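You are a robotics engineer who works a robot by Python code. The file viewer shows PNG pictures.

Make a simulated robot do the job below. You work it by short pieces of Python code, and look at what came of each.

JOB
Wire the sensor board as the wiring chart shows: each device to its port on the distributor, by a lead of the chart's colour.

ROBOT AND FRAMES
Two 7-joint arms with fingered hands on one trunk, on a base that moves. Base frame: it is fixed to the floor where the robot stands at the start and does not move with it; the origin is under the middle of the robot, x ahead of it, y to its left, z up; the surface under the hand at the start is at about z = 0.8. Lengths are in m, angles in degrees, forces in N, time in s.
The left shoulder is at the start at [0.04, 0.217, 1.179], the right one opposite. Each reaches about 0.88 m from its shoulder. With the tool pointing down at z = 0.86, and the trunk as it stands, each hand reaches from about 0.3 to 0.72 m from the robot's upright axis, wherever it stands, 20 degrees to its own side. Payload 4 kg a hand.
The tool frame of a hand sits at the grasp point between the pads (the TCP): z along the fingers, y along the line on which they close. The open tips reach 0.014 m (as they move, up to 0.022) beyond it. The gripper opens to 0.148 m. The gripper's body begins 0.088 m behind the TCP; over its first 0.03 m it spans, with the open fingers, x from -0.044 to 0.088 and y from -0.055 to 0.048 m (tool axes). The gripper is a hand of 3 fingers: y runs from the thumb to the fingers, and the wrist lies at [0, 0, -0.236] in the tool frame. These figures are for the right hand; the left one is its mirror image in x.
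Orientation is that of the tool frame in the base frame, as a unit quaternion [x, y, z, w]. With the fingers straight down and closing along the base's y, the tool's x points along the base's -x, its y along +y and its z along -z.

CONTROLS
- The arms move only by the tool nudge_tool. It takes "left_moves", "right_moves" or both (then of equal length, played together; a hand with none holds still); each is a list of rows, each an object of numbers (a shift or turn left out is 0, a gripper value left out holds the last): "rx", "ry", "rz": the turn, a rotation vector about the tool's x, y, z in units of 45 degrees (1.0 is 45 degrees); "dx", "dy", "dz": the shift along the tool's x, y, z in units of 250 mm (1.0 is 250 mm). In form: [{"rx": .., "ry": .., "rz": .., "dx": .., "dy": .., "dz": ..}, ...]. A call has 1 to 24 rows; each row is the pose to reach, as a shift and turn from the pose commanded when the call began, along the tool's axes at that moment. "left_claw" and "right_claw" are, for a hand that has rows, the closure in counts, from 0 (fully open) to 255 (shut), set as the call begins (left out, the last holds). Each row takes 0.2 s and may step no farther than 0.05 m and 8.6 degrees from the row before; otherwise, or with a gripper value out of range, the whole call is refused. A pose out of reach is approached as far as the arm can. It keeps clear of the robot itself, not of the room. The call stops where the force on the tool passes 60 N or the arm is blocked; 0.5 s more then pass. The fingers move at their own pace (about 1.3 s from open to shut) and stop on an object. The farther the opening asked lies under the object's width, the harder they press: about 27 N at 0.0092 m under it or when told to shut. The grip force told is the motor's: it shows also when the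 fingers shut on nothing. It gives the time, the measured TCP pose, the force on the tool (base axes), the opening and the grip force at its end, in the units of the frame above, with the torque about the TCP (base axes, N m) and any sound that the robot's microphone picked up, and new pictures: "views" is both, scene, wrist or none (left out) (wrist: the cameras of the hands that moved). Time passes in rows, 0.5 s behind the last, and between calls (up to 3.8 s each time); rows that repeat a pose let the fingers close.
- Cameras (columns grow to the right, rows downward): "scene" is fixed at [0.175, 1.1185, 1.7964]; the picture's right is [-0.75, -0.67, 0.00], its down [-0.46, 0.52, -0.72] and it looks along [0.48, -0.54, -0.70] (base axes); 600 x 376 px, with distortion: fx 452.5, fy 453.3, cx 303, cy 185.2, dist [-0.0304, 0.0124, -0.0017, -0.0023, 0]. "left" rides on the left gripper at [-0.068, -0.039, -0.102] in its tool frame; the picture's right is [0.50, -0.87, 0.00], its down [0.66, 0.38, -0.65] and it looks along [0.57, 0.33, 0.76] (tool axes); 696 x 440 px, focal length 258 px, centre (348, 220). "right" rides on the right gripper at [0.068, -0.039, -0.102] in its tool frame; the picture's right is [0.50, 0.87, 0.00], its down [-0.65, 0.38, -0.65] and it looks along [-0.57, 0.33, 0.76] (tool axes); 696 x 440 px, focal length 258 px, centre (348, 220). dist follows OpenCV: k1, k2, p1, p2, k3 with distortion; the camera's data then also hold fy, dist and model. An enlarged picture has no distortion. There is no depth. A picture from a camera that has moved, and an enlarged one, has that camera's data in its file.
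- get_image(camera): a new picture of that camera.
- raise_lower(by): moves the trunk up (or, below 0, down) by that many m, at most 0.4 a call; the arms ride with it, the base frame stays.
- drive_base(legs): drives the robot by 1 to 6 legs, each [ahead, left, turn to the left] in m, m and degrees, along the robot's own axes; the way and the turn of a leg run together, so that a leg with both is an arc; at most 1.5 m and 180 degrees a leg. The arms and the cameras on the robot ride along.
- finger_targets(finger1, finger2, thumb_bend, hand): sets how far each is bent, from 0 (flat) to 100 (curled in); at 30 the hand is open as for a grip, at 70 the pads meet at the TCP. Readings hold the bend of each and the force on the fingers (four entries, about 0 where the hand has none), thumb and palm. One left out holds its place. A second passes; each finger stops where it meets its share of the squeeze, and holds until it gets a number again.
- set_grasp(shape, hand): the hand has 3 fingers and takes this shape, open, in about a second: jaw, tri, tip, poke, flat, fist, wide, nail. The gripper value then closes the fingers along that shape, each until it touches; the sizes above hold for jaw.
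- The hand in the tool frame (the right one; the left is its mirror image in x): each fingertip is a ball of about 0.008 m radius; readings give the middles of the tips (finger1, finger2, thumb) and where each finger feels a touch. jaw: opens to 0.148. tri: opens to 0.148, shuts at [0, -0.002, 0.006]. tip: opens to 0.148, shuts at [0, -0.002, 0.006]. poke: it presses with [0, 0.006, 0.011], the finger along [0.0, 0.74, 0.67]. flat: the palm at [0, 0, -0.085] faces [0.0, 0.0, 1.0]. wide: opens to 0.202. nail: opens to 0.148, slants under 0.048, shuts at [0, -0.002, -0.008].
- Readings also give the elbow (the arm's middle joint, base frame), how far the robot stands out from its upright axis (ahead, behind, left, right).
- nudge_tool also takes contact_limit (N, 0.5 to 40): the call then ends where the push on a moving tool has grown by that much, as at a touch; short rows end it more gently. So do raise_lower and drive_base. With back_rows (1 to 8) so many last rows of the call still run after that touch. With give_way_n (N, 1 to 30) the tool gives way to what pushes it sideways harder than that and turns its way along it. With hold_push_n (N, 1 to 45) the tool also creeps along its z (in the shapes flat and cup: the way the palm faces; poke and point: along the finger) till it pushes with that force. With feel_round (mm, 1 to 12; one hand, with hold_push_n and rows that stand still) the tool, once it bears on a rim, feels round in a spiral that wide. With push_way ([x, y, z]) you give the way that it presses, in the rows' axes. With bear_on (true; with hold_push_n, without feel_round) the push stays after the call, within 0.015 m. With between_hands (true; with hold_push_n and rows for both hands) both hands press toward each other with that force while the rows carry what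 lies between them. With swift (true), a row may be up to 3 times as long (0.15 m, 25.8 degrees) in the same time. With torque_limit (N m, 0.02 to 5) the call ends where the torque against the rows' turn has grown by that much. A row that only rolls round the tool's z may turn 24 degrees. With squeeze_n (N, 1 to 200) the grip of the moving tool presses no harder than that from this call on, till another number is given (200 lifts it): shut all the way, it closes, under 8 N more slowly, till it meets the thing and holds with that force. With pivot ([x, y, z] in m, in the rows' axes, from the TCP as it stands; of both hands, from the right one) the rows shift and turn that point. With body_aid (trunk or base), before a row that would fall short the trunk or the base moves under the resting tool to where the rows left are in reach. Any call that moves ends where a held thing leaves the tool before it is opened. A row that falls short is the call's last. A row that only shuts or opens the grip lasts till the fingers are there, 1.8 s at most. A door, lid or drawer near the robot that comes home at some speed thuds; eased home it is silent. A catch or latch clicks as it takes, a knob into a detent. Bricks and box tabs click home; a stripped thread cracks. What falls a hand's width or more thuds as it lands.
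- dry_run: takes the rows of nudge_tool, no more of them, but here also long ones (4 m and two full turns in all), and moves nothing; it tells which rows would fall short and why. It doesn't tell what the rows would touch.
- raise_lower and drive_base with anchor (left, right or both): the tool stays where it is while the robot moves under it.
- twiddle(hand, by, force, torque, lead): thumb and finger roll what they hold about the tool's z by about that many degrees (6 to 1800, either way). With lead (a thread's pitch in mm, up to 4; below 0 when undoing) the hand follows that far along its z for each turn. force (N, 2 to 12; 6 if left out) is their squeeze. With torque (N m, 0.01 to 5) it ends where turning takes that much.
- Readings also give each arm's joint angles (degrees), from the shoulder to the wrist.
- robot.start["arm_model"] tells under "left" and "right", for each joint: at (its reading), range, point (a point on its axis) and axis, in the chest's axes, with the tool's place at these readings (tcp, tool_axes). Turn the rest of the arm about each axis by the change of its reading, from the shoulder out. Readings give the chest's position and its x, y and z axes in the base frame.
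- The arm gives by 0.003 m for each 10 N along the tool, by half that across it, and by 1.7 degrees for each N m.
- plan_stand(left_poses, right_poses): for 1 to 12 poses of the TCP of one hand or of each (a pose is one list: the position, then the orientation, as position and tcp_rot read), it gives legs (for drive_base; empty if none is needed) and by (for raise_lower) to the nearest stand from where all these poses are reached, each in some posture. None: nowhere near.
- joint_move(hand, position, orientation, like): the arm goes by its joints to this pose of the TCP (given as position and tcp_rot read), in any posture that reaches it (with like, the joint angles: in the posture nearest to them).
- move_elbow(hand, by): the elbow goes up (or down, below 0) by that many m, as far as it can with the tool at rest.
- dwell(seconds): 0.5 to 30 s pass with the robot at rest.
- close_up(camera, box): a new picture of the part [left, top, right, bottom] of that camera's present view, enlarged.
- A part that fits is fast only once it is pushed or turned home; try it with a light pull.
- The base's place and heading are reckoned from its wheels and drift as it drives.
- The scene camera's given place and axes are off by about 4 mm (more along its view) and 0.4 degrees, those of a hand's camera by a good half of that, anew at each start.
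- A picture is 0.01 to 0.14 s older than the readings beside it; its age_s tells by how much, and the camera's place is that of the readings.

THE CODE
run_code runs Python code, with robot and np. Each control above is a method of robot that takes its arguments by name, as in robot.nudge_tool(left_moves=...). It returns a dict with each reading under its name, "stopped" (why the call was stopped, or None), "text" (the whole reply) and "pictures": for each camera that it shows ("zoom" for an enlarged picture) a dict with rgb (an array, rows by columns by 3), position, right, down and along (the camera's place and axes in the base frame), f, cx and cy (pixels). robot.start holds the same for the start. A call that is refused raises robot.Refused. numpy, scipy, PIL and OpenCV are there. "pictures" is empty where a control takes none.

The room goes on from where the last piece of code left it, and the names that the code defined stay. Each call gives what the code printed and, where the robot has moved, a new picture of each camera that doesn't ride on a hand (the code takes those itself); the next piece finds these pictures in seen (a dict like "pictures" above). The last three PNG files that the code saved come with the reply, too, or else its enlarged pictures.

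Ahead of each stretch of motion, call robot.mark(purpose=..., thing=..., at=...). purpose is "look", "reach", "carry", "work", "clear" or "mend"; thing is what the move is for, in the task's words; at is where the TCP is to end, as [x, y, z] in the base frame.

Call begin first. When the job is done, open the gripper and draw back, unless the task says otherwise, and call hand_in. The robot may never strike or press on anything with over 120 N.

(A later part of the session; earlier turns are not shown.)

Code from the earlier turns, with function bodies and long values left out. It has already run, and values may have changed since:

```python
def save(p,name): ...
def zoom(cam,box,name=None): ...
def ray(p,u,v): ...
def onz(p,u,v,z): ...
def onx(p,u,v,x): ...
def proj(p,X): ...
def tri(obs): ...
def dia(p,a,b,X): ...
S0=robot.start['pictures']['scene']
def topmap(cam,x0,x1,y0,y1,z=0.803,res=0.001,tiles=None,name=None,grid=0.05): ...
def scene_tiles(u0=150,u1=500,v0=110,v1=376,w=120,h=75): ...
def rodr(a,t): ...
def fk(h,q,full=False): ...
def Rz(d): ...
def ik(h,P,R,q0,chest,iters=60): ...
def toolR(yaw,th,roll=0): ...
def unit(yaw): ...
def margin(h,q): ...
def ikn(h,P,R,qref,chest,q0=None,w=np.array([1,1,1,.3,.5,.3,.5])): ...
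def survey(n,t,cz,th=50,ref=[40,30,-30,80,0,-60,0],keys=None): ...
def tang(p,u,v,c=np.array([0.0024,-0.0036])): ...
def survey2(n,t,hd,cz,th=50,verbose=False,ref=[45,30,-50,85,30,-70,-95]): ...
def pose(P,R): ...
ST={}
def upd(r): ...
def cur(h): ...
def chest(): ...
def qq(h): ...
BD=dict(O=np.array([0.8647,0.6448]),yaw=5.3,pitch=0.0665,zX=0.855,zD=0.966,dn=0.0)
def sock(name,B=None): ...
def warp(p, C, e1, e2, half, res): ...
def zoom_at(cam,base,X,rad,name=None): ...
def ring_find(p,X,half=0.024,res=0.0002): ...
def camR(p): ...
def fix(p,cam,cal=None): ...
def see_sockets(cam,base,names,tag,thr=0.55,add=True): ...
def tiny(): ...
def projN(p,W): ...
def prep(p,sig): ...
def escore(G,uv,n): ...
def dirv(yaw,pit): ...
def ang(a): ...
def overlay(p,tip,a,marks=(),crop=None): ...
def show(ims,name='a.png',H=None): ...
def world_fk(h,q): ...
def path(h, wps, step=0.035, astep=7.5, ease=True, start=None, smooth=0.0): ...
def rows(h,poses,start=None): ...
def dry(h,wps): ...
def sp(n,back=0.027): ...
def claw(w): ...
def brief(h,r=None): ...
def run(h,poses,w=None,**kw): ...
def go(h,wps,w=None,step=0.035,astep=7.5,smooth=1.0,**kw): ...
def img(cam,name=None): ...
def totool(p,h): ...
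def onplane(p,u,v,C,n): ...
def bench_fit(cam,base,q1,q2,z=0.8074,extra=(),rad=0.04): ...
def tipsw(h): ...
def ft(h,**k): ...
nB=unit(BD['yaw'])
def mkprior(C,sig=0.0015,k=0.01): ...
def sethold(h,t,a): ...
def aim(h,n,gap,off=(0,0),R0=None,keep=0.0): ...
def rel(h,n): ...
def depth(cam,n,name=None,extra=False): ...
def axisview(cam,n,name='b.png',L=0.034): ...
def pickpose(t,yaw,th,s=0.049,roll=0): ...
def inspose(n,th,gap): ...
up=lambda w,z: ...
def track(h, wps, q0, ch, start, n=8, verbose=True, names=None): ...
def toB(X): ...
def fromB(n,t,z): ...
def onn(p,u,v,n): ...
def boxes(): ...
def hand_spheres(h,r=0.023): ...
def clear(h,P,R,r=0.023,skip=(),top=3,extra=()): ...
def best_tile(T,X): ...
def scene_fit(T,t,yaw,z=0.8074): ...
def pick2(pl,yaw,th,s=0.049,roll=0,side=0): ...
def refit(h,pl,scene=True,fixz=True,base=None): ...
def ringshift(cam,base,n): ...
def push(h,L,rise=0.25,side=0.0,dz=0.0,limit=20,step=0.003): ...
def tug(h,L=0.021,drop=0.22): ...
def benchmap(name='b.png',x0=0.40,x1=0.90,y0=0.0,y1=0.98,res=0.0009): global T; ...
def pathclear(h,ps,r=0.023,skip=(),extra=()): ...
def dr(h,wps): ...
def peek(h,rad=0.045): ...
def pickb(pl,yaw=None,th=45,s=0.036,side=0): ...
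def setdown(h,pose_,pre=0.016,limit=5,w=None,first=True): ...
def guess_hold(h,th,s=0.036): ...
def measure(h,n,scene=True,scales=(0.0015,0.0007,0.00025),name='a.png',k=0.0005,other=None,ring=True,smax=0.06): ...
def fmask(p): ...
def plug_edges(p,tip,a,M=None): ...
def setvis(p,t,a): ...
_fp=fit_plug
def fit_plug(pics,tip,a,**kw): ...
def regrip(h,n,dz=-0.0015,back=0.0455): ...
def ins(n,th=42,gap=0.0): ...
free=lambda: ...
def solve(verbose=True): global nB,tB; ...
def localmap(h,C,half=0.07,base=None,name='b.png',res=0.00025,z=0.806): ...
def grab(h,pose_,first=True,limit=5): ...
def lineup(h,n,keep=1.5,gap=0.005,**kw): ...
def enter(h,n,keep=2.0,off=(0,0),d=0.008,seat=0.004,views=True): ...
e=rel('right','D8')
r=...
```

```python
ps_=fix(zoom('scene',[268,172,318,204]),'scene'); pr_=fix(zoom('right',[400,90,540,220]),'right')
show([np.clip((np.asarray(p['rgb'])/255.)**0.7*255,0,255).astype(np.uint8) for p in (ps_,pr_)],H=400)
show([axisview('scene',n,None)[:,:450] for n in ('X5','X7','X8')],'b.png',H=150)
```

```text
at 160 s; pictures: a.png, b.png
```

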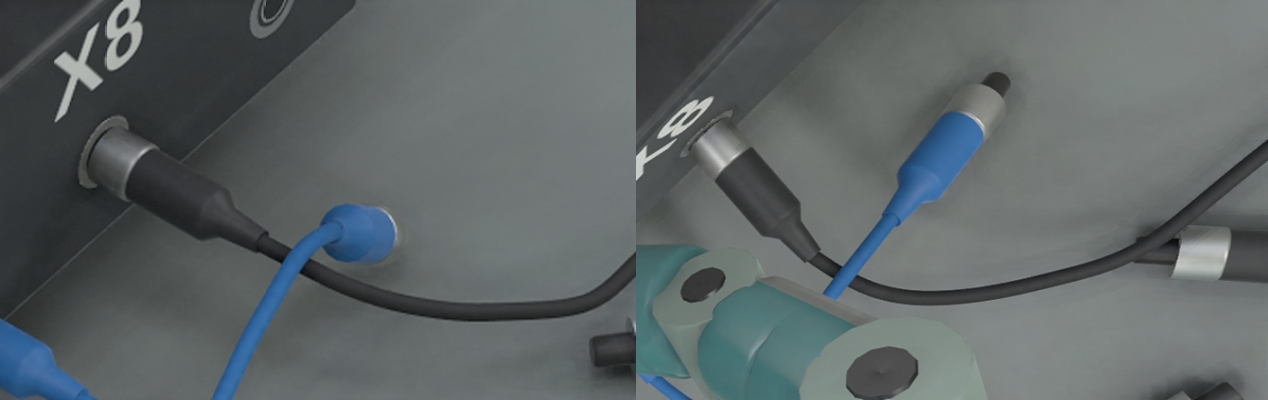

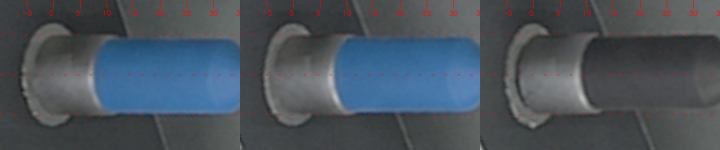

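```python
e_=tri([(ps_,312,216),(pr_,280,239)]); c_=tri([(ps_,352,221),(pr_,371,123)]); print(e_,c_)
a=(c_[0]-e_[0]); a/=np.linalg.norm(a); t=c_[0]+a*0.0155
t,a,s=fit_plug([pr_,ps_],t,a,flat=False,scales=(0.002,0.001,0.0005)); print(t,ang(a),s,toB(t),toB(t-0.036*a)); B2=(t,a)
show([overlay(pr_,t,a),overlay(ps_,t,a)],H=300)
show([axisview('right','X8',None),axisview('scene','X8',None)],'b.png',H=230)
print(tri([(ps_,247,227),(pr_,190,281)]),sock('X8')-0.0467*nB)
```

```text
(array([0.8211, 0.4132, 0.8477]), [array([-1.1, -0.2]), array([1.1, 0.3])]) (array([0.8325, 0.3852, 0.8178]), [array([-1.6, -0.1]), array([1.6, 0.4])])
[0.8363 0.3767 0.8084] (np.float64(-67.31395287328421), np.float64(-44.53746495243196)) 0.8945073462696356 [-0.0392 -0.2574  0.8084] [-0.047  -0.233   0.8336]
(array([0.8245, 0.4345, 0.8575]), [array([-3.6, -0.8]), array([3.4, 1.2])]) [0.8238 0.4353 0.8602]
at 160 s; pictures: a.png, b.png
```

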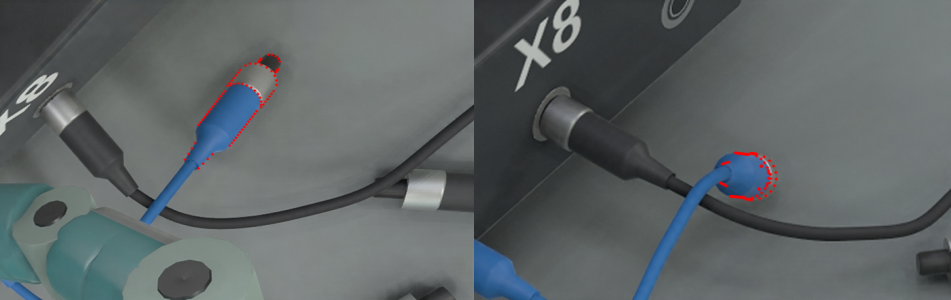

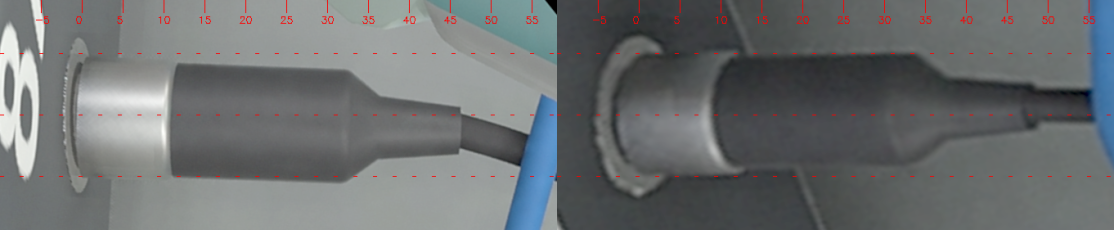

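```python
def hand_spheres(h,r=0.023):
    m=1 if h=='right' else -1; S=[]
    for nm,az in (('f1',30),('f2',150),('th',-90)):
        e=np.array([m*np.cos(np.radians(az)),np.sin(np.radians(az)),0])
        pts=[(r,0.006),(0.020+0.7*r,-0.018),(0.042+0.4*r,-0.045),(0.037,-0.09)]
        if nm=='th' and CURL[h]: pts=[(-0.019,-0.019),(0.003,-0.016),(0.028,-0.037),(0.037,-0.09)]
        for k in range(3):
            for s in (0,0.5): S.append((nm+str(k),e*(pts[k][0]*(1-s)+pts[k+1][0]*s)+[0,0,pts[k][1]*(1-s)+pts[k+1][1]*s],0.009 if k==0 and s==0 else 0.0105))
    S+=[('palm',np.array([0,0,-0.115]),0.05),('wrist',np.array([0,0,-0.17]),0.042),('wrist2',np.array([0,0,-0.236]),0.06),('cam',np.array([m*0.073,-0.042,-0.109]),0.017)]
    return S
CURL={'right':True,'left':False}
def graspR(a,th,roll):
    upv=np.array([0,0,1.])-a[2]*a; upv/=np.linalg.norm(upv); upv=rodr(a,np.radians(roll))@upv; t=np.radians(th)
    z=a*np.sin(t)-upv*np.cos(t); y=-(a*np.cos(t)+upv*np.sin(t)); return np.c_[np.cross(y,z),y,z]
print(tri([(ps_,440,294),(pr_,450,305)]))
blk=[np.array(q) for q in ([0.823,0.435,0.858],[0.812,0.431,0.853],[0.80,0.42,0.843],[0.792,0.40,0.828],[0.789,0.38,0.815],[0.79,0.355,0.804])]
def cableclear(h,P,R,pts,r=0.023):
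    Q=np.vstack([np.linspace(pts[i],pts[i+1],5) for i in range(len(pts)-1)])
    return min((round(1000*(np.linalg.norm(Q-(P+R@c),axis=1).min()-rad-0.0023)),nm) for nm,c,rad in hand_spheres(h,r))
for th in (30,40):
  for roll in (-60,-45,-30,0,30,45,60,75,90):
    R=graspR(B2[1],th,roll); Pq=B2[0]-0.035*B2[1]-R@np.array([0,0.007,0.006]); c=clear('right',Pq,R,top=2)
    if int(c[0].split()[1])<-3: continue
    q,e=ikn('right',Pq,R,qq('right'),chest(),w=np.zeros(7))
    print(th,roll,'z',R[:,2].round(2),c,cableclear('right',Pq,R,blk),q.round().astype(int).tolist(),round(e,3))
tiny()
```

```text
(array([0.7864, 0.3955, 0.8304]), [array([19.6, -1.1]), array([-21.1,  -4.7])])
30 30 z [ 0.33  0.32 -0.89] ['f22-dist 14', 'f20-plugX8 16'] (-6, 'f10') [91, 58, -93, 98, -123, 73, 137] 0.0
30 45 z [ 0.54  0.3  -0.79] ['th0-plugX8 18', 'f20-plugX8 21'] (-8, 'f10') [76, 59, -77, 110, -149, 80, 155] 0.0
30 60 z [ 0.71  0.24 -0.66] ['th0-plugX8 19', 'f11-bench 24'] (-4, 'f11') [74, 59, -81, 118, -164, 86, 172] 0.052
30 75 z [ 0.85  0.14 -0.51] ['cam-bench -1', 'th0-plugX8 18'] (1, 'f11') [73, 58, -85, 127, -164, 100, 172] 0.206
40 30 z [ 0.35  0.15 -0.92] ['f21-plugX8 12', 'th0-plugX8 13'] (-8, 'f10') [94, 52, -97, 97, -130, 85, 139] 0.0
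40 45 z [ 0.53  0.14 -0.84] ['th0-plugX8 13', 'f21-plugX8 18'] (-8, 'f10') [87, 54, -90, 107, -151, 90, 157] 0.0
40 60 z [ 0.69  0.08 -0.72] ['th0-plugX8 14', 'f20-plugX8 22'] (-3, 'f11') [85, 53, -93, 115, -164, 97, 172] 0.036
40 75 z [ 0.81 -0.01 -0.59] ['cam-bench 13', 'th0-plugX8 14'] (2, 'f11') [85, 51, -97, 121, -164, 109, 172] 0.172
at 160 s; pictures: t.png
```

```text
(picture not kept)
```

```python
def curve3d(pa,A,pb,B):
    A=np.array(A,float);B=np.array(B,float); Bd=np.vstack([np.linspace(B[i],B[i+1],20) for i in range(len(B)-1)]); out=[]
    for q in A:
        c=[tri([(pa,*q),(pb,*w)]) for w in Bd]; e=[np.abs(x[1][0]).sum()+abs(x[0][2]-0.83)*20 for x in c]; out.append(c[int(np.argmin(e))][0])
    return np.array(out)
A=[((x-638)/0.909,y/0.909) for x,y in [(820,258),(860,287),(920,298),(1000,290),(1080,272),(1150,240),(1220,180)]]
B=[(x/1.064,y/1.064) for x,y in [(265,243),(310,270),(350,295),(410,310),(470,315),(540,310),(600,295),(635,262)]]
blk=curve3d(pr_,A,ps_,B); print(blk)
for th in (30,36,42):
  for roll in (20,30,40,50):
    R=graspR(B2[1],th,roll); Pq=B2[0]-0.034*B2[1]-R@np.array([0,0.007,0.006]); c=clear('right',Pq,R,r=0.02,top=2)
    q,e=ikn('right',Pq,R,qq('right'),chest(),w=np.zeros(7))
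    print(th,roll,c,cableclear('right',Pq,R,blk,r=0.02),cableclear('right',Pq-R[:,2]*0.012,R,blk,r=0.02),q.round().astype(int).tolist(),round(e,3))
tiny()
```

```text
[[0.8232 0.4336 0.8569]
 [0.8097 0.43   0.8526]
 [0.797  0.42   0.844 ]
 [0.7867 0.4031 0.8349]
 [0.7792 0.385  0.8279]
 [0.7768 0.3678 0.8212]
 [0.7812 0.3481 0.8142]]
30 20 ['f22-dist 8', 'f21-plugX8 15'] (2, 'f10') (8, 'f10') [93, 54, -95, 89, -112, 78, 119] 0.0
30 30 ['f22-dist 15', 'f20-plugX8 18'] (-2, 'f11') (3, 'f10') [91, 58, -93, 98, -123, 73, 137] 0.0
30 40 ['th0-plugX8 18', 'f20-plugX8 21'] (-7, 'f11') (-2, 'f10') [84, 59, -88, 106, -139, 75, 152] 0.0
30 50 ['th0-plugX8 19', 'f20-plugX8 23'] (-11, 'f11') (-6, 'f10') [70, 59, -72, 113, -158, 84, 159] 0.0
36 20 ['f22-dist 8', 'f21-plugX8 12'] (1, 'f10') (6, 'f10') [95, 51, -97, 89, -117, 84, 122] 0.0
36 30 ['f22-dist 14', 'th0-plugX8 15'] (-3, 'f11') (1, 'f10') [93, 54, -96, 98, -127, 80, 138] 0.0
36 40 ['th0-plugX8 16', 'f21-plugX8 19'] (-8, 'f11') (-3, 'f10') [88, 56, -91, 105, -142, 83, 152] 0.0
36 50 ['th0-plugX8 16', 'f20-plugX8 22'] (-10, 'f11') (-7, 'f10') [79, 56, -82, 112, -158, 90, 161] 0.0
42 20 ['f22-dist 8', 'f21-plugX8 9'] (0, 'f10') (4, 'f10') [97, 48, -100, 88, -122, 89, 123] 0.0
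42 30 ['th0-plugX8 12', 'f21-plugX8 13'] (-5, 'f11') (0, 'f10') [95, 51, -98, 97, -131, 87, 139] 0.0
42 40 ['th0-plugX8 13', 'f21-plugX8 17'] (-10, 'f11') (-5, 'f10') [91, 52, -95, 104, -144, 90, 152] 0.0
42 50 ['th0-plugX8 13', 'f21-plugX8 20'] (-10, 'f11') (-8, 'f10') [86, 53, -90, 109, -158, 95, 162] 0.0
at 160 s; pictures: t.png
```

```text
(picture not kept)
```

```python
Rg=graspR(B2[1],36,22); Pq=B2[0]-0.034*B2[1]-Rg@np.array([0,0.007,0.006])
robot.mark(purpose='mend',thing='fallen plug of the blue lead for the beacon',at=Pq.tolist())
r=ft('right',finger1=62,finger2=62,thumb_bend=88)
P,Rm=cur('right'); wp=[(P+[-0.035,-0.01,-0.005],Rm),(Pq-Rg[:,2]*0.075+[-0.01,0,0],Rg),(Pq-Rg[:,2]*0.03,Rg)]
print(pathclear('right',path('right',wp,smooth=1)))
if dr('right',wp+[(Pq,Rg)]):
    r=go('right',wp,step=0.02); print(ST['right_fingertips'])
    base=fix(img('right'),'right'); pz=fix(zoom_at('right',base,B2[0]-0.025*B2[1],0.035),'right'); ps2=fix(zoom_at('scene',fix(S0,'scene'),B2[0],0.04),'scene')
    t,a,s=fit_plug([pz,ps_],*B2,flat=False,scales=(0.002,0.001,0.0005)); print(t-B2[0],ang(a),s); show([overlay(pz,t,a),overlay(ps2,t,a)],H=300)
else: tiny()
```

```text
right t=161.7 P [0.836  0.4345 0.9806] F [-0.1, 0.3, 0.9] ff [0.0, 0.1, 0.0, 0.1, 0.0, 0.0] grip 0.0 tips [[0.0194, 0.0111, 0.0059], [-0.0202, 0.0107, 0.0057], [0.0009, 0.0197, -0.0215]] [62.0, 62.0, 92.0] z [0.9692 0.9703 0.9876] []
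[('f21-dist', 18), ('f20-plugX8', 21), ('f22-dev9', 25), ('f22-dev8', 26)]
every row is in reach
right t=166.8 stop: None P [0.8188 0.3872 0.8632] yaw/pit -61.6 -52.6 F [0.4, 0.5, -0.5] w 0.0171 grip 0.0 ff [0.1, 0.1, 0.0, 0.0, 0.0, 0.0] q [99, 54, -97, 94, -118, 86, 125] el [0.6225, 0.093, 1.0917]
   ! right joints allow a turn about the tool's z of: [50.0, -300.0]
[[0.0202, 0.0109, 0.0063], [-0.0202, 0.0107, 0.0057], [-0.0005, 0.0189, -0.0185]]
[0.     0.0008 0.0017] (np.float64(-70.63731154754167), np.float64(-42.649283205992106)) 0.9046196834047904
at 167 s; pictures: scene, a.png
```

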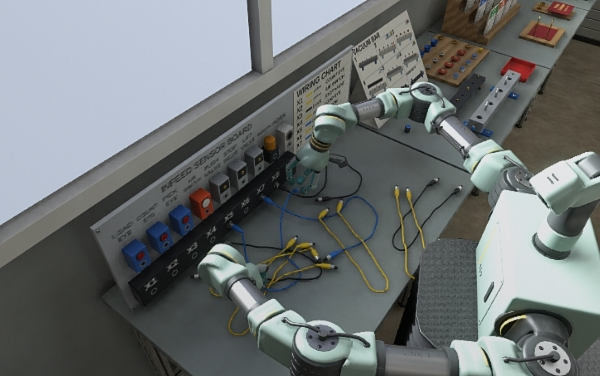

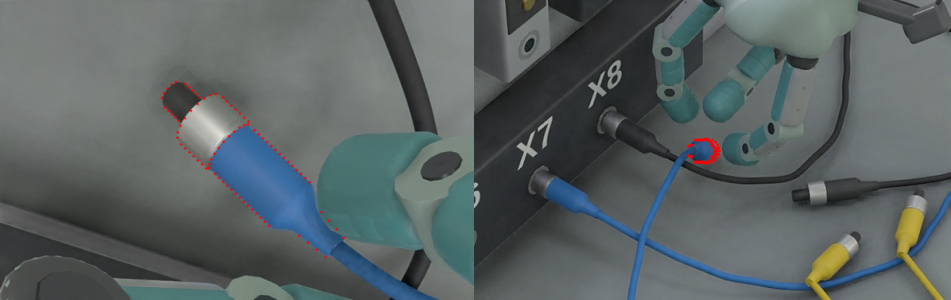

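```python
B2=(t,a); Rg=graspR(a,36,22); upv=-(Rg[:,1]*np.sin(np.radians(36))+Rg[:,2]*np.cos(np.radians(36)))
Pq=t-0.035*a-Rg@np.array([0,0.007,0.006])-upv*0.001
r=go('right',[(Pq,Rg)],step=0.008); print('err',cur('right')[0]-Pq)
i1=zoom('right',[270,110,440,250])['rgb']; save(dict(rgb=i1),'b.png')
r=ft('right',finger1=80,finger2=80); peek('right')
```

```text
right t=168.3 stop: None P [0.8272 0.3938 0.8402] yaw/pit -65.0 -51.2 F [-0.5, 0.6, 0.0] w 0.0167 grip 0.0 ff [0.0, 0.1, 0.0, 0.0, 0.1, 0.1] q [96, 52, -98, 92, -121, 85, 129] el [0.6276, 0.1077, 1.0823]
   ! right joints allow a turn about the tool's z of: [70.0, -310.0]
err [ 0.0001 -0.0008  0.0024]
right t=169.9 P [0.8273 0.394  0.8401] F [-0.2, 0.6, -1.0] ff [0.0, 0.0, 0.0, 0.1, 2.8, 0.0] grip 1.6 tips [[0.0029, 0.0062, -0.0011], [-0.0053, 0.0034, -0.0023], [0.0003, 0.0203, -0.0224]] [73.0, 73.0, 91.0] z [0.8413 0.8443 0.8644] ['right_touch: [-, -, [0.0014, -0.0008, -0.0116]]']
at 171 s; pictures: scene, b.png, a.png
```

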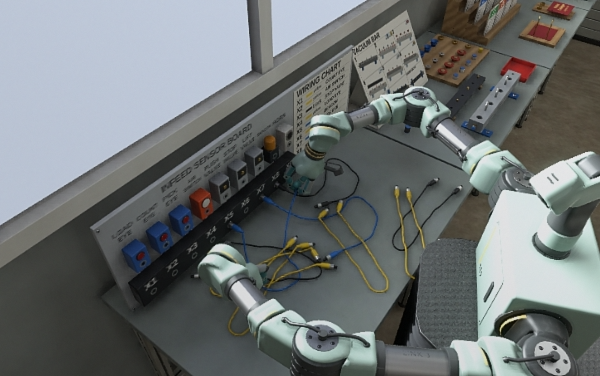

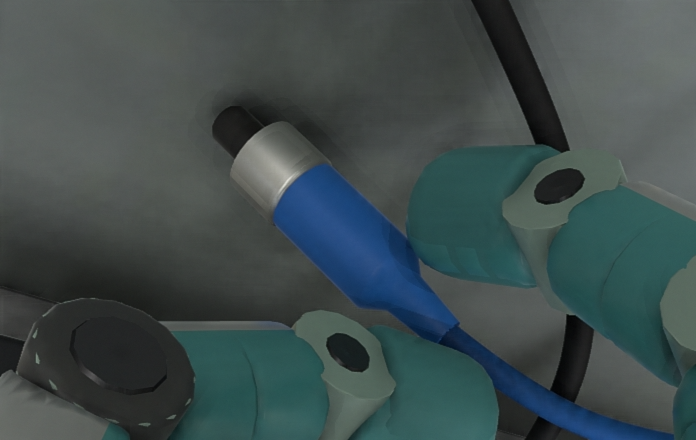

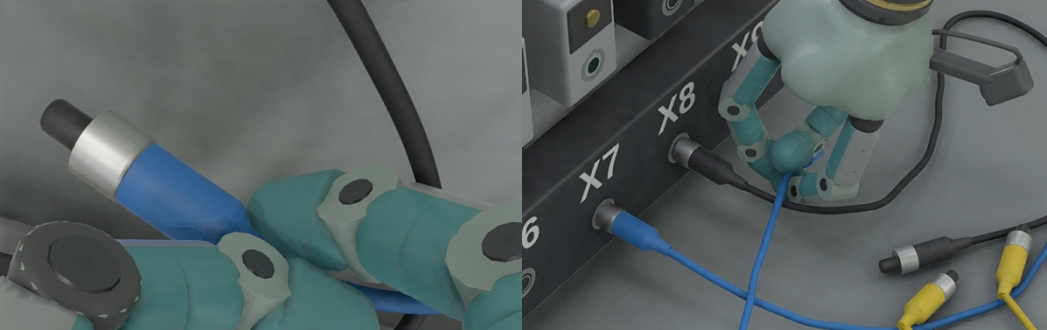

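```python
base=fix(img('right'),'right'); pz=fix(zoom('right',[260,110,430,250]),'right'); P,Rm=cur('right'); pzt=totool(pz,'right')
i1=fix(zoom('right',[270,110,440,250]),'right')
def guess2(p,q_tip,q_b,L):
    # two axis points a known length apart; depth from a scan of the outline score
    best=None
    for d in np.arange(0.09,0.15,0.006):
        A=p['position']+ray(p,*q_tip)*d; r2=ray(p,*q_b); c=(A-p['position'])@r2; h2=L*L-np.linalg.norm(A-p['position']-r2*c)**2
        for sg in ((1,-1) if h2>0 else (0,)):
            Bq=p['position']+r2*(c+sg*np.sqrt(max(h2,0))); a=(A-Bq)/np.linalg.norm(A-Bq)
            o=_fp([p],A,a,flat=False,scales=(0.001,0.0004))
            if best is None or o[2]>best[2]: best=o
    return best
i1['smax']=0.036
t,a,s=guess2(i1,(50*440/330,108*440/330),(133*440/330,172*440/330),0.021); print(t,ang(a),s,'tool',Rm.T@(t-P),Rm.T@a,'boot',Rm.T@(t-0.05*a-P))
show([overlay(i1,t,a)],H=330); benchmap(y0=0.2,y1=0.9,x0=0.5,res=0.0006)
```

```text
code44:12: RuntimeWarning: invalid value encountered in sqrt
  P.append(tip-s[:,None]*a+(r*c)[:,None]*u+(sg*r*np.sqrt(1-c*c))[:,None]*w); T.append(np.tile(a,(n,1))); lab+=[l]*n
[0.9533 0.3892 0.7446] (np.float64(8.437658263469842), np.float64(-43.46945977275907)) 0.6886903405292948 tool [-0.0943 -0.0341  0.1223] [-0.5073 -0.0848  0.8576] boot [-0.0689 -0.0299  0.0794]
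at 171 s; pictures: a.png, b.png
```

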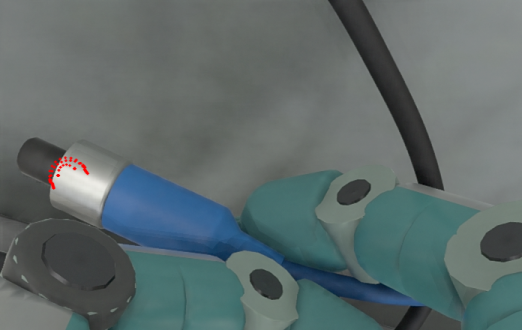

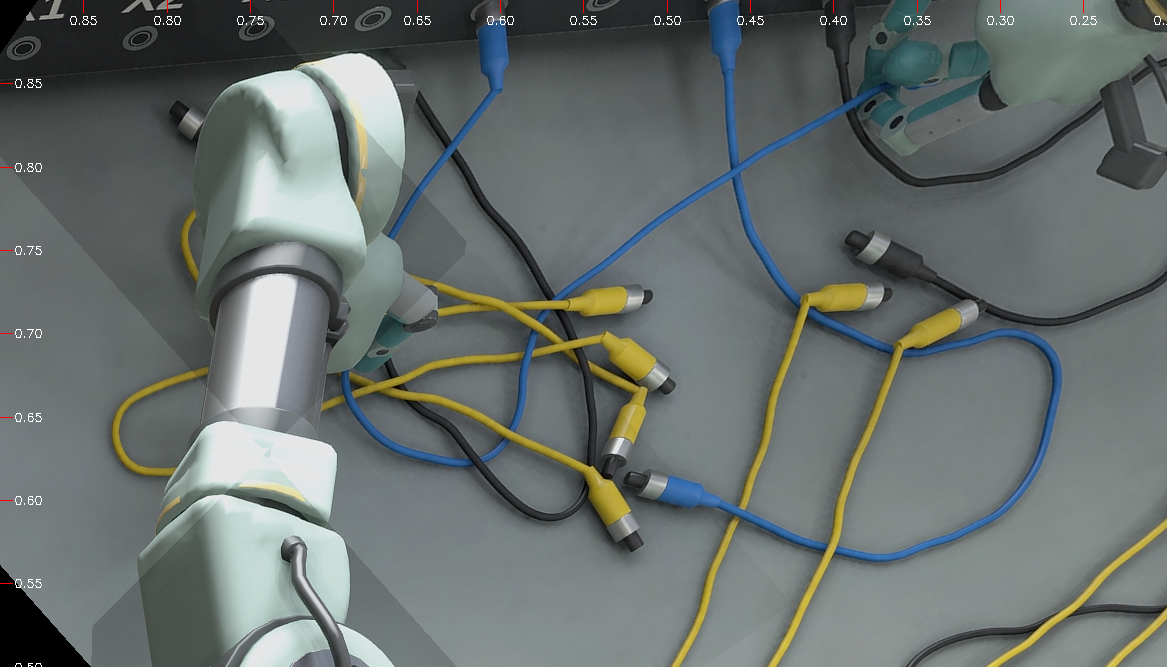

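```python
import warnings; warnings.filterwarnings('ignore')
pz=fix(zoom('right',[240,120,410,260]),'right'); k=440/330
def conv(p0,p1,q): 
    X=p0['position']+ray(p0,*q)*0.12; return proj(p1,X)
def guess2(p,q_tip,q_b,L,C=None):
    best=None
    for d in np.arange(0.09,0.14,0.005):
        A=p['position']+ray(p,*q_tip)*d; r2=ray(p,*q_b); c=(A-p['position'])@r2; h2=L*L-np.linalg.norm(A-p['position']-r2*c)**2
        for sg in ((1,-1) if h2>0 else (0,)):
            Bq=p['position']+r2*(c+sg*np.sqrt(max(h2,0))); a=(A-Bq)/np.linalg.norm(A-Bq)
            o=_fp([p],A,a,flat=False,scales=(0.001,0.0004),prior=mkprior(C,k=0.0005))
            if best is None or o[2]>best[2]: best=o
    return best
t,a,s=guess2(pz,conv(i1,pz,(22*k,155*k)),conv(i1,pz,(124*k,196*k)),0.021,C=P+Rm@np.array([0,0,-0.008])); print(t,ang(a),s,'tool',Rm.T@(t-P),Rm.T@a,'boot',Rm.T@(t-0.05*a-P),toB(t))
show([overlay(pz,t,a)],H=330)
```

```text
[0.844  0.351  0.8301] (np.float64(-67.60307703565036), np.float64(-20.944848482560225)) 0.4947078889074048 tool [-0.0101 -0.0457  0.0061] [-0.181  -0.9437  0.277 ] boot [-0.0011  0.0015 -0.0078] [-0.0337 -0.2837  0.8301]
at 171 s; pictures: a.png
```

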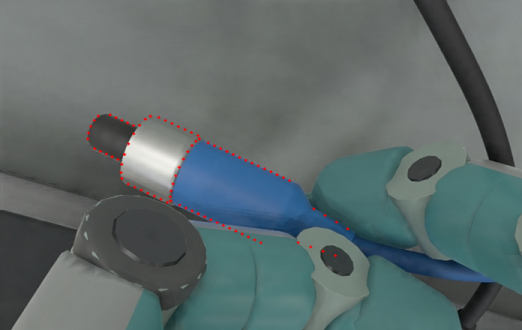

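```python
sethold('right',t,a); R0_=toolR(15,16); w=aim('right','D8',0.014,R0=R0_)
P,Rm=cur('right'); wp=[(P+[-0.02,0.005,0.06],Rm),(w[0]+[-0.02,0,0],w[1]),w]
print(pathclear('right',path('right',wp,smooth=1),r=0.008),clear('right',*aim('right','D8',-0.010,R0=R0_),r=0.008))
if dr('right',wp+[aim('right','D8',-0.012,R0=R0_)]):
    robot.mark(purpose='carry',thing='blue lead of X5 to the beacon',at=aim('right','D8',0,R0=R0_)[0].tolist())
    r=go('right',wp,step=0.016,astep=6); print(ST['right_fingertips'])
    peek('right')
else: tiny()
```

```text
[('th0-plugX8', 15), ('f20-plugX8', 15), ('f10-plugX8', 24), ('f22-dev8', 29)] ['th2-dev8 6', 'f20-dev8 25', 'f10-dev8 27']
every row is in reach
right t=175.3 stop: None P [0.8089 0.4341 0.9632] yaw/pit -5.9 -28.8 F [-1.0, 0.4, -1.2] w 0.0124 grip 0.0 ff [0.1, 0.0, 0.0, 0.0, 0.4, 0.0] q [118, 36, -113, 85, -114, 100, 47] el [0.6177, 0.1882, 1.1953]
   ! right_touch: [-, -, [0.0077, -0.0035, -0.0211]]
   ! right joints allow a turn about the tool's z of: [150.0, -220.0]
[[0.0024, 0.0043, -0.0018], [-0.0054, 0.0022, -0.0027], [-0.0006, 0.0159, -0.0269]]
at 176 s; pictures: scene, a.png
```

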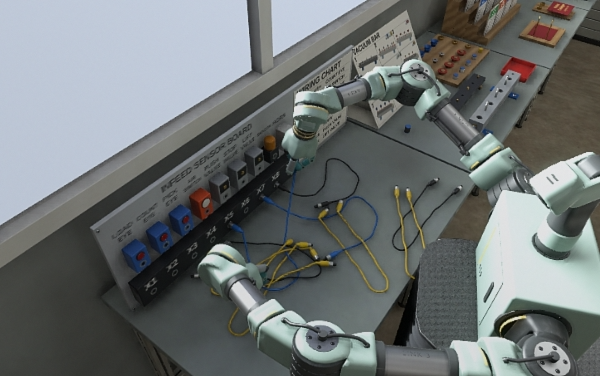

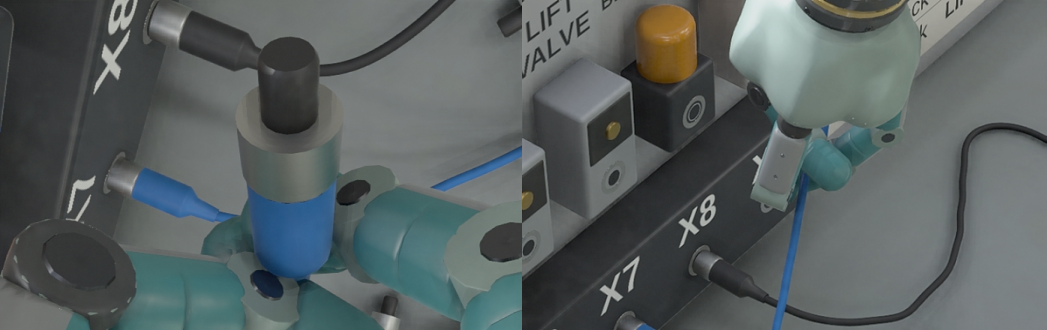

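```python
P,Rm=cur('right'); Rn=toolR(40,20)
wp=[(np.array([0.775,0.45,0.93]),toolR(15,18)),(np.array([0.772,0.53,0.85]),Rn)]
print(pathclear('right',path('right',wp,smooth=1),r=0.008))
robot.mark(purpose='mend',thing='plug of the blue lead, laid flat for a new grasp',at=[0.772,0.53,0.82])
if dr('right',wp+[(np.array([0.772,0.53,0.815]),Rn)]):
    r=go('right',wp,step=0.016,astep=6); print(ST['right_fingertips'])
    peek('right',0.1); img('right','b.png')
else: tiny()
```

```text
[('cam-dev7', 26), ('cam-dev8', 29), ('f10-plugX7', 35), ('th2-dev8', 37)]
every row is in reach
right t=179.7 stop: None P [0.7743 0.5288 0.8486] yaw/pit 39.6 -25.0 F [0.0, -0.3, -0.1] w 0.0035 grip 11.9 ff [10.2, 0.0, 0.1, 0.1, 13.3, 0.0] q [104, 34, -109, 93, -115, 75, 27] el [0.6435, 0.2089, 1.1267]
   ! right_touch: [[0.0027, 0.014, -0.0109], -, [0.0037, 0.013, -0.0134]]
   ! right joints allow a turn about the tool's z of: [180.0, -200.0]
[[-0.0061, 0.0129, -0.004], [0.0054, -0.0021, -0.0087], [0.0011, 0.0199, -0.0197]]
at 181 s; pictures: scene, a.png, b.png
```

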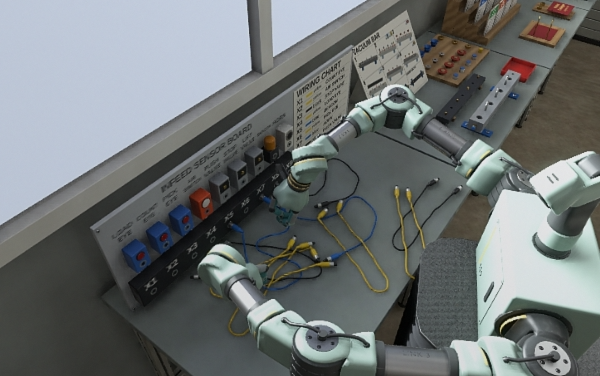

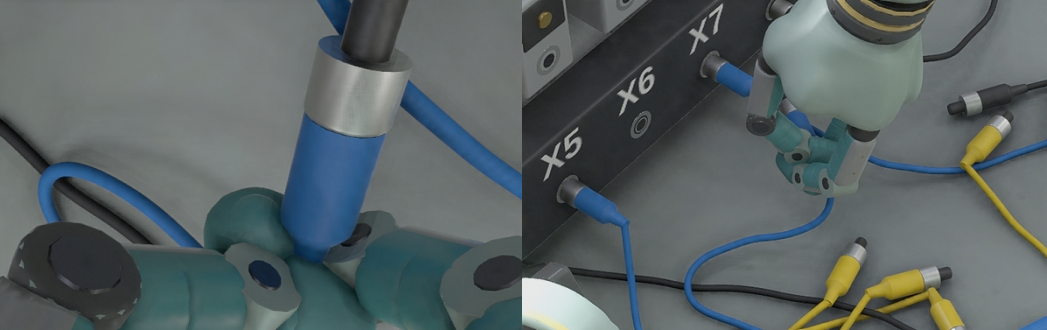

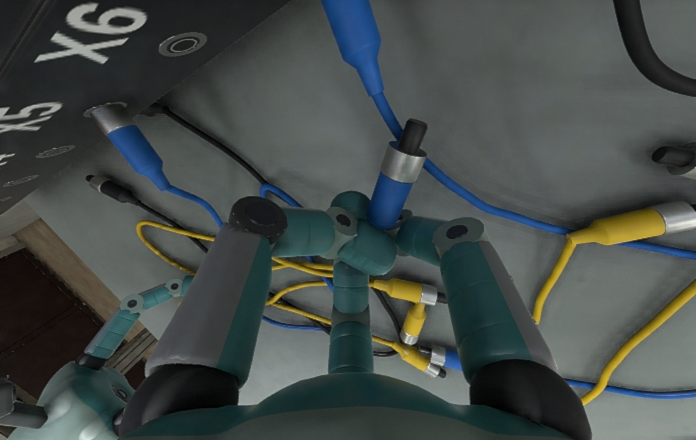

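```python
Rn=toolR(50,18); tp=np.array(ST['right_fingertips']); low=min((Rn@q)[2] for q in tp)
Pd=np.array([0.772,0.552,0.8+0.0135-low]); print(Pd,clear('right',Pd,Rn,r=0.03))
r=go('right',[(Pd,Rn)],step=0.008,astep=3,contact_limit=4); print(tipsw('right'))
r=ft('right',finger1=54,finger2=54)
peek('right',0.1); img('right','b.png');
```

```text
[0.772  0.552  0.8137] ['f11-bench 14', 'f21-bench 14', 'th0-bench 17']
right t=186.3 stop: stopped in row 4 (right hand): the held thing left the tool; the commanded pose is now the measured one P [0.7729 0.5341 0.8415] yaw/pit 42.4 -25.5 F [-0.1, -0.3, 0.6] w 0.0079 grip 4.4 ff [0.0, 0.1, 0.0, 0.0, 9.4, 0.0] q [103, 34, -109, 92, -115, 74, 24] el [0.6463, 0.2113, 1.1176]
   ! right_touch: [-, -, [0.0016, 0.0169, -0.0202]]
   ! right joints allow a turn about the tool's z of: [180.0, -200.0]
   ! stopped in row 4 (right hand): the held thing left the tool; the commanded pose is now the measured one
[[0.752  0.5301 0.842 ]
 [0.775  0.5292 0.8494]
 [0.7545 0.5163 0.861 ]]
right t=188.7 P [0.7733 0.5338 0.8419] F [-0.6, 0.3, -0.8] ff [0.1, 0.0, 0.0, 0.0, 0.1, 0.0] grip 0.5 tips [[0.0278, 0.0277, 0.004], [-0.0317, 0.0184, 0.0058], [-0.0002, 0.0197, -0.0243]] [54.0, 54.0, 92.0] z [0.8289 0.8303 0.8582] []
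at 189 s; pictures: scene, a.png, b.png
```

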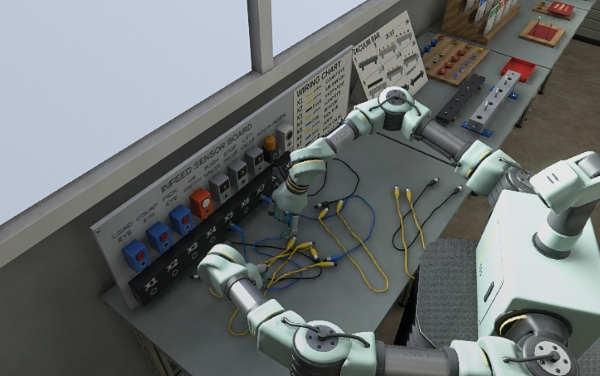

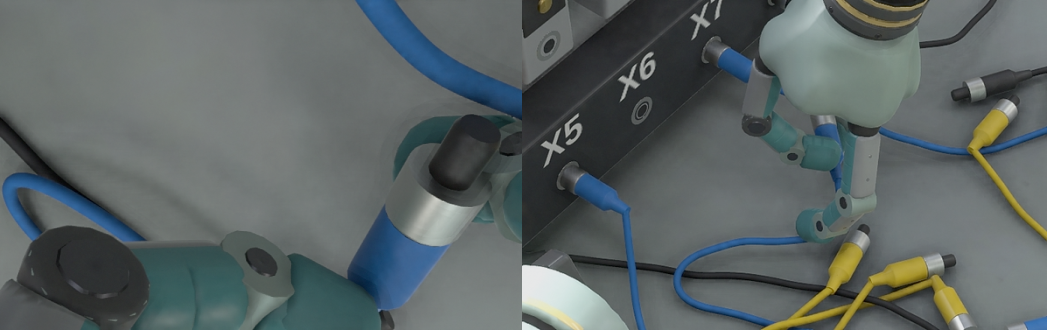

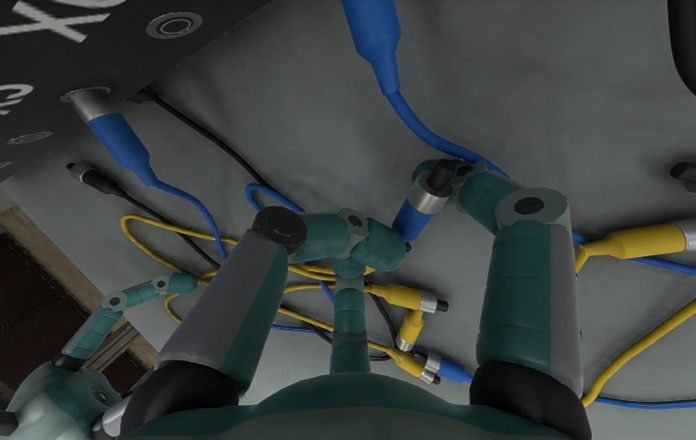

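```python
P,Rm=cur('right'); b=fix(img('right'),'right'); pz=fix(zoom('right',[340,130,510,270]),'right'); ps2=fix(zoom('scene',[268,195,318,245]),'scene')
show([np.clip((np.asarray(p['rgb'])/255.)**0.7*255,0,255).astype(np.uint8) for p in (pz,ps2)],H=440)
print(tipsw('right'))
```

```text
[[0.7737 0.4966 0.8289]
 [0.7405 0.5468 0.8303]
 [0.7535 0.516  0.8582]]
at 189 s; pictures: a.png
```

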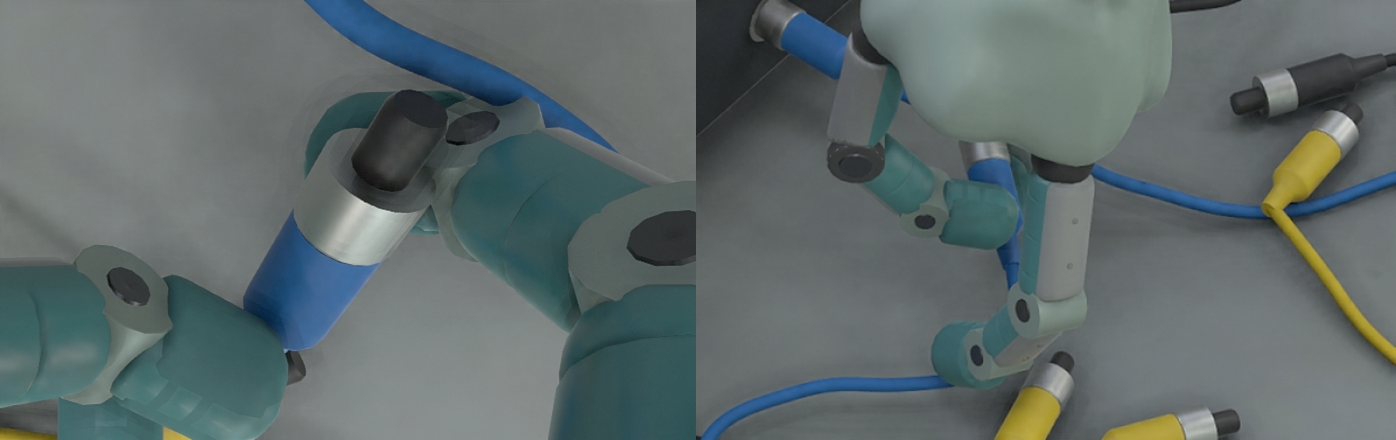

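```python
P,Rm=cur('right')
r=go('right',[(P+[0.012,0.028,-0.014],Rm)],step=0.008,contact_limit=4); print(tipsw('right'))
peek('right',0.1); img('right','b.png');
```

```text
right t=190.8 stop: None P [0.7873 0.5621 0.8278] yaw/pit 42.4 -25.5 F [-0.9, -0.2, -0.3] w 0.0236 grip 0.0 ff [0.2, 0.1, 0.0, 0.0, 0.1, 0.0] q [100, 29, -109, 84, -114, 73, 22] el [0.6458, 0.2424, 1.1072]
   ! right joints allow a turn about the tool's z of: [180.0, -190.0]
[[0.7894 0.5247 0.8149]
 [0.7545 0.5751 0.8162]
 [0.7685 0.5452 0.8396]]
at 191 s; pictures: scene, a.png, b.png
```

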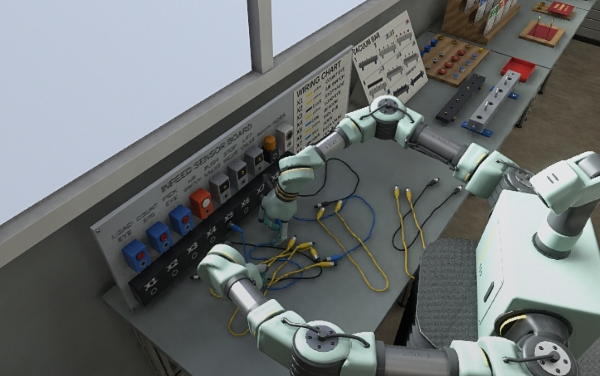

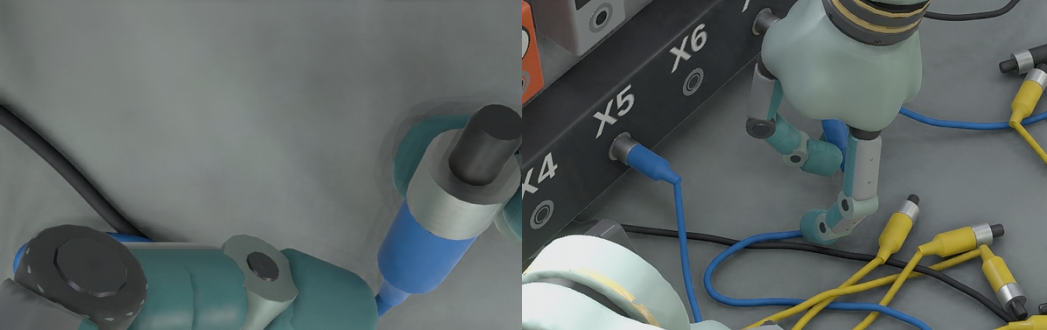

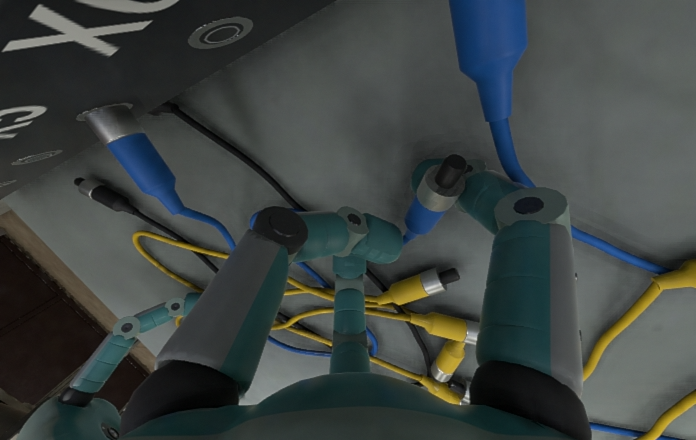

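```python
P,Rm=cur('right'); Rn=toolR(0,30); Pn=np.array([0.757,0.555,0.819])-Rn@np.array([0,0.022,0.005])
r=go('right',[(Pn,Rn)],step=0.008,astep=7); print(tipsw('right'))
peek('right',0.1); img('right','b.png');
```

```text
right t=193.5 stop: None P [0.7728 0.555  0.8348] yaw/pit 0.3 -14.8 F [0.5, 0.6, -0.1] w 0.0249 grip 0.5 ff [0.2, 0.1, 0.0, 0.1, 0.1, 0.1] q [102, 23, -113, 94, -137, 91, 76] el [0.6397, 0.2878, 1.1227]
   ! right joints allow a turn about the tool's z of: [110.0, -260.0]
[[0.7521 0.526  0.8176]
 [0.7597 0.5867 0.8206]
 [0.7441 0.5542 0.8443]]
at 194 s; pictures: scene, a.png, b.png
```

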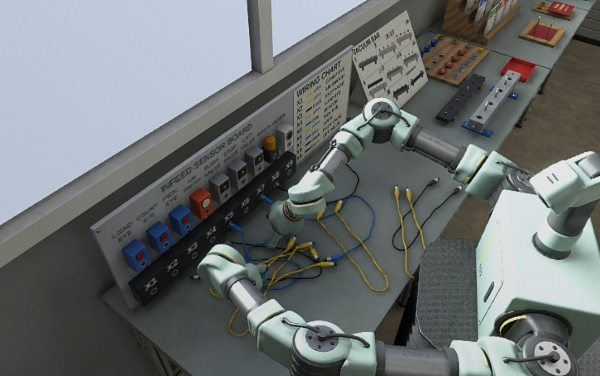

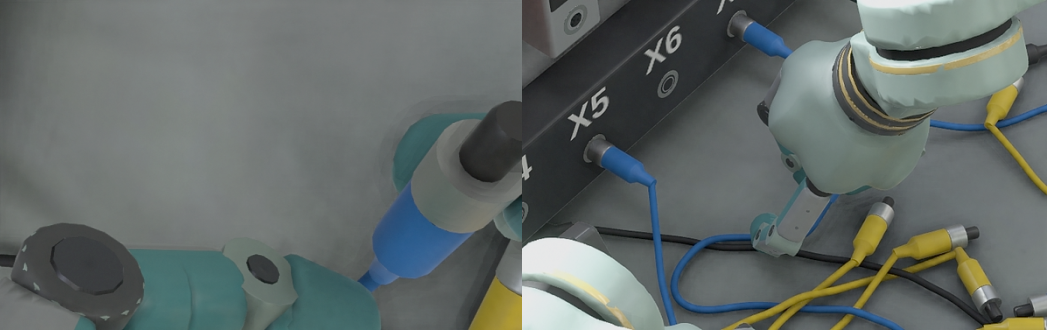

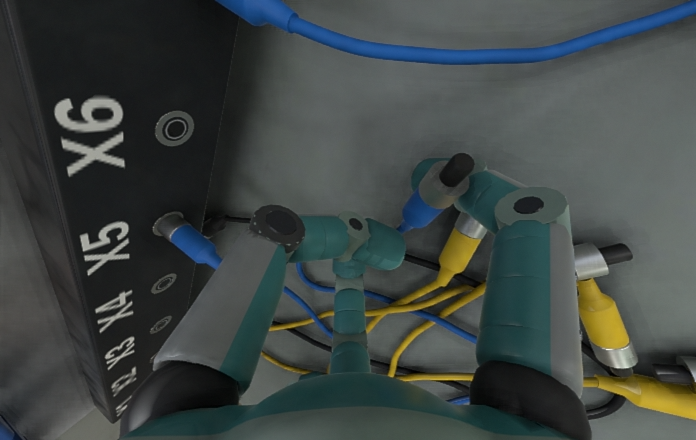

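```python
P,Rm=cur('right'); Rn=toolR(112,8); Pn=np.array([0.757,0.553,0.8265]); Rmid=toolR(56,18)
wp=[(np.array([0.762,0.553,0.832]),Rmid),(Pn,Rn)]
print(pathclear('right',path('right',wp,smooth=1),r=0.04))
if dr('right',wp):
    r=go('right',wp,step=0.01,astep=8); print(tipsw('right'))
    if r['stopped'] is None: r=ft('right',finger1=38)
    peek('right',0.1); img('right','b.png')
else: tiny()
```

```text
[('f12-plugX7', 1), ('cam-dev6', 9), ('cam-dev7', 13), ('cam-dev5', 24)]
every row is in reach
right t=197.4 stop: None P [0.7575 0.5529 0.8267] yaw/pit 112.1 -37.0 F [-0.2, 0.2, 0.5] w 0.0279 grip 0.0 ff [0.0, 0.1, 0.0, 0.0, 0.0, 0.0] q [101, 24, -112, 70, -94, 85, -68] el [0.6444, 0.275, 1.1169]
   ! right joints allow a turn about the tool's z of: [240.0, -100.0]
[[0.7933 0.5483 0.8179]
 [0.7346 0.5249 0.8185]
 [0.7666 0.5316 0.8469]]
right t=198.9 P [0.7575 0.553  0.8265] F [0.7, -0.8, -0.4] ff [0.0, 0.0, 0.0, 0.0, 0.1, 0.0] grip 0.0 tips [[0.0583, 0.0323, 0.0055], [-0.0317, 0.0184, 0.0058], [0.0004, 0.0201, -0.0232]] [38.0, 54.0, 92.0] z [0.8165 0.8183 0.8467] []
at 199 s; pictures: scene, a.png, b.png
```

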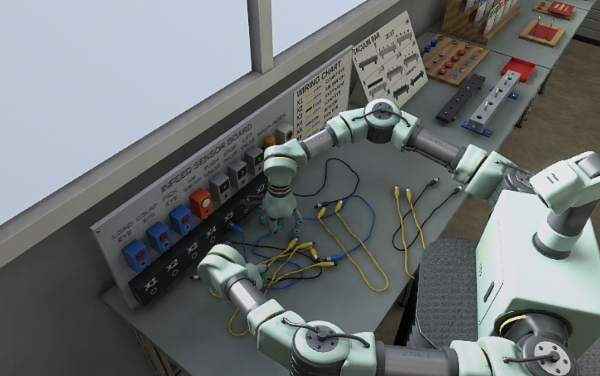

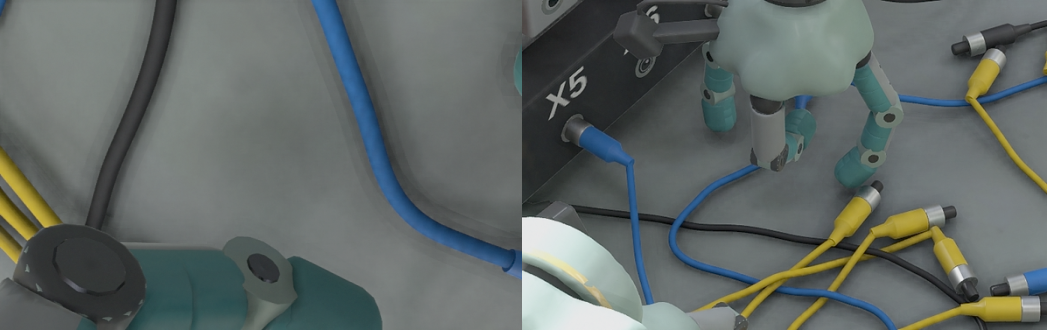

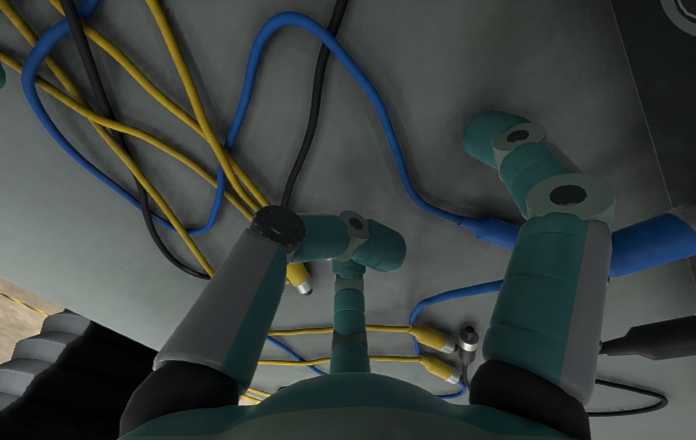

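```python
b=fix(img('right'),'right'); e=onz(b,462,221,0.8074); c=onz(b,515,238,0.8074); a=(c-e)/np.linalg.norm(c-e); t=e+a*0.0567; print(e,t,ang(a),toB(t))
localmap('right',(0.78,0.52),0.07,name='a.png',res=0.0003)
B2=(t,a)
for yaw in (ang(a)[0],ang(a)[0]+20,ang(a)[0]+30):
    g=pickb(B2,yaw,40); q,e_=ikn('right',*g,[100,20,-115,90,-150,100,90],chest(),w=np.zeros(7)); print(round(yaw),clear('right',*g),q.round(),round(e_,3))
```

```text
[0.7975 0.4992 0.8074] [0.8305 0.4532 0.8074] (np.float64(-54.31237152199171), np.float64(0.0)) [-0.0384 -0.1807  0.8074]
-54 ['th2-plugX7 4', 'f11-bench 10', 'f21-bench 10'] [  97.   10. -120.   63. -140.  118.   94.] 0.0
-34 ['th2-plugX7 4', 'f11-bench 10', 'f21-bench 10'] [ 100.   18. -120.   82. -144.  108.   93.] 0.0
-24 ['th2-plugX7 4', 'f11-bench 10', 'f21-bench 10'] [ 102.   21. -122.   89. -144.  100.   94.] 0.0
at 199 s; pictures: a.png
```

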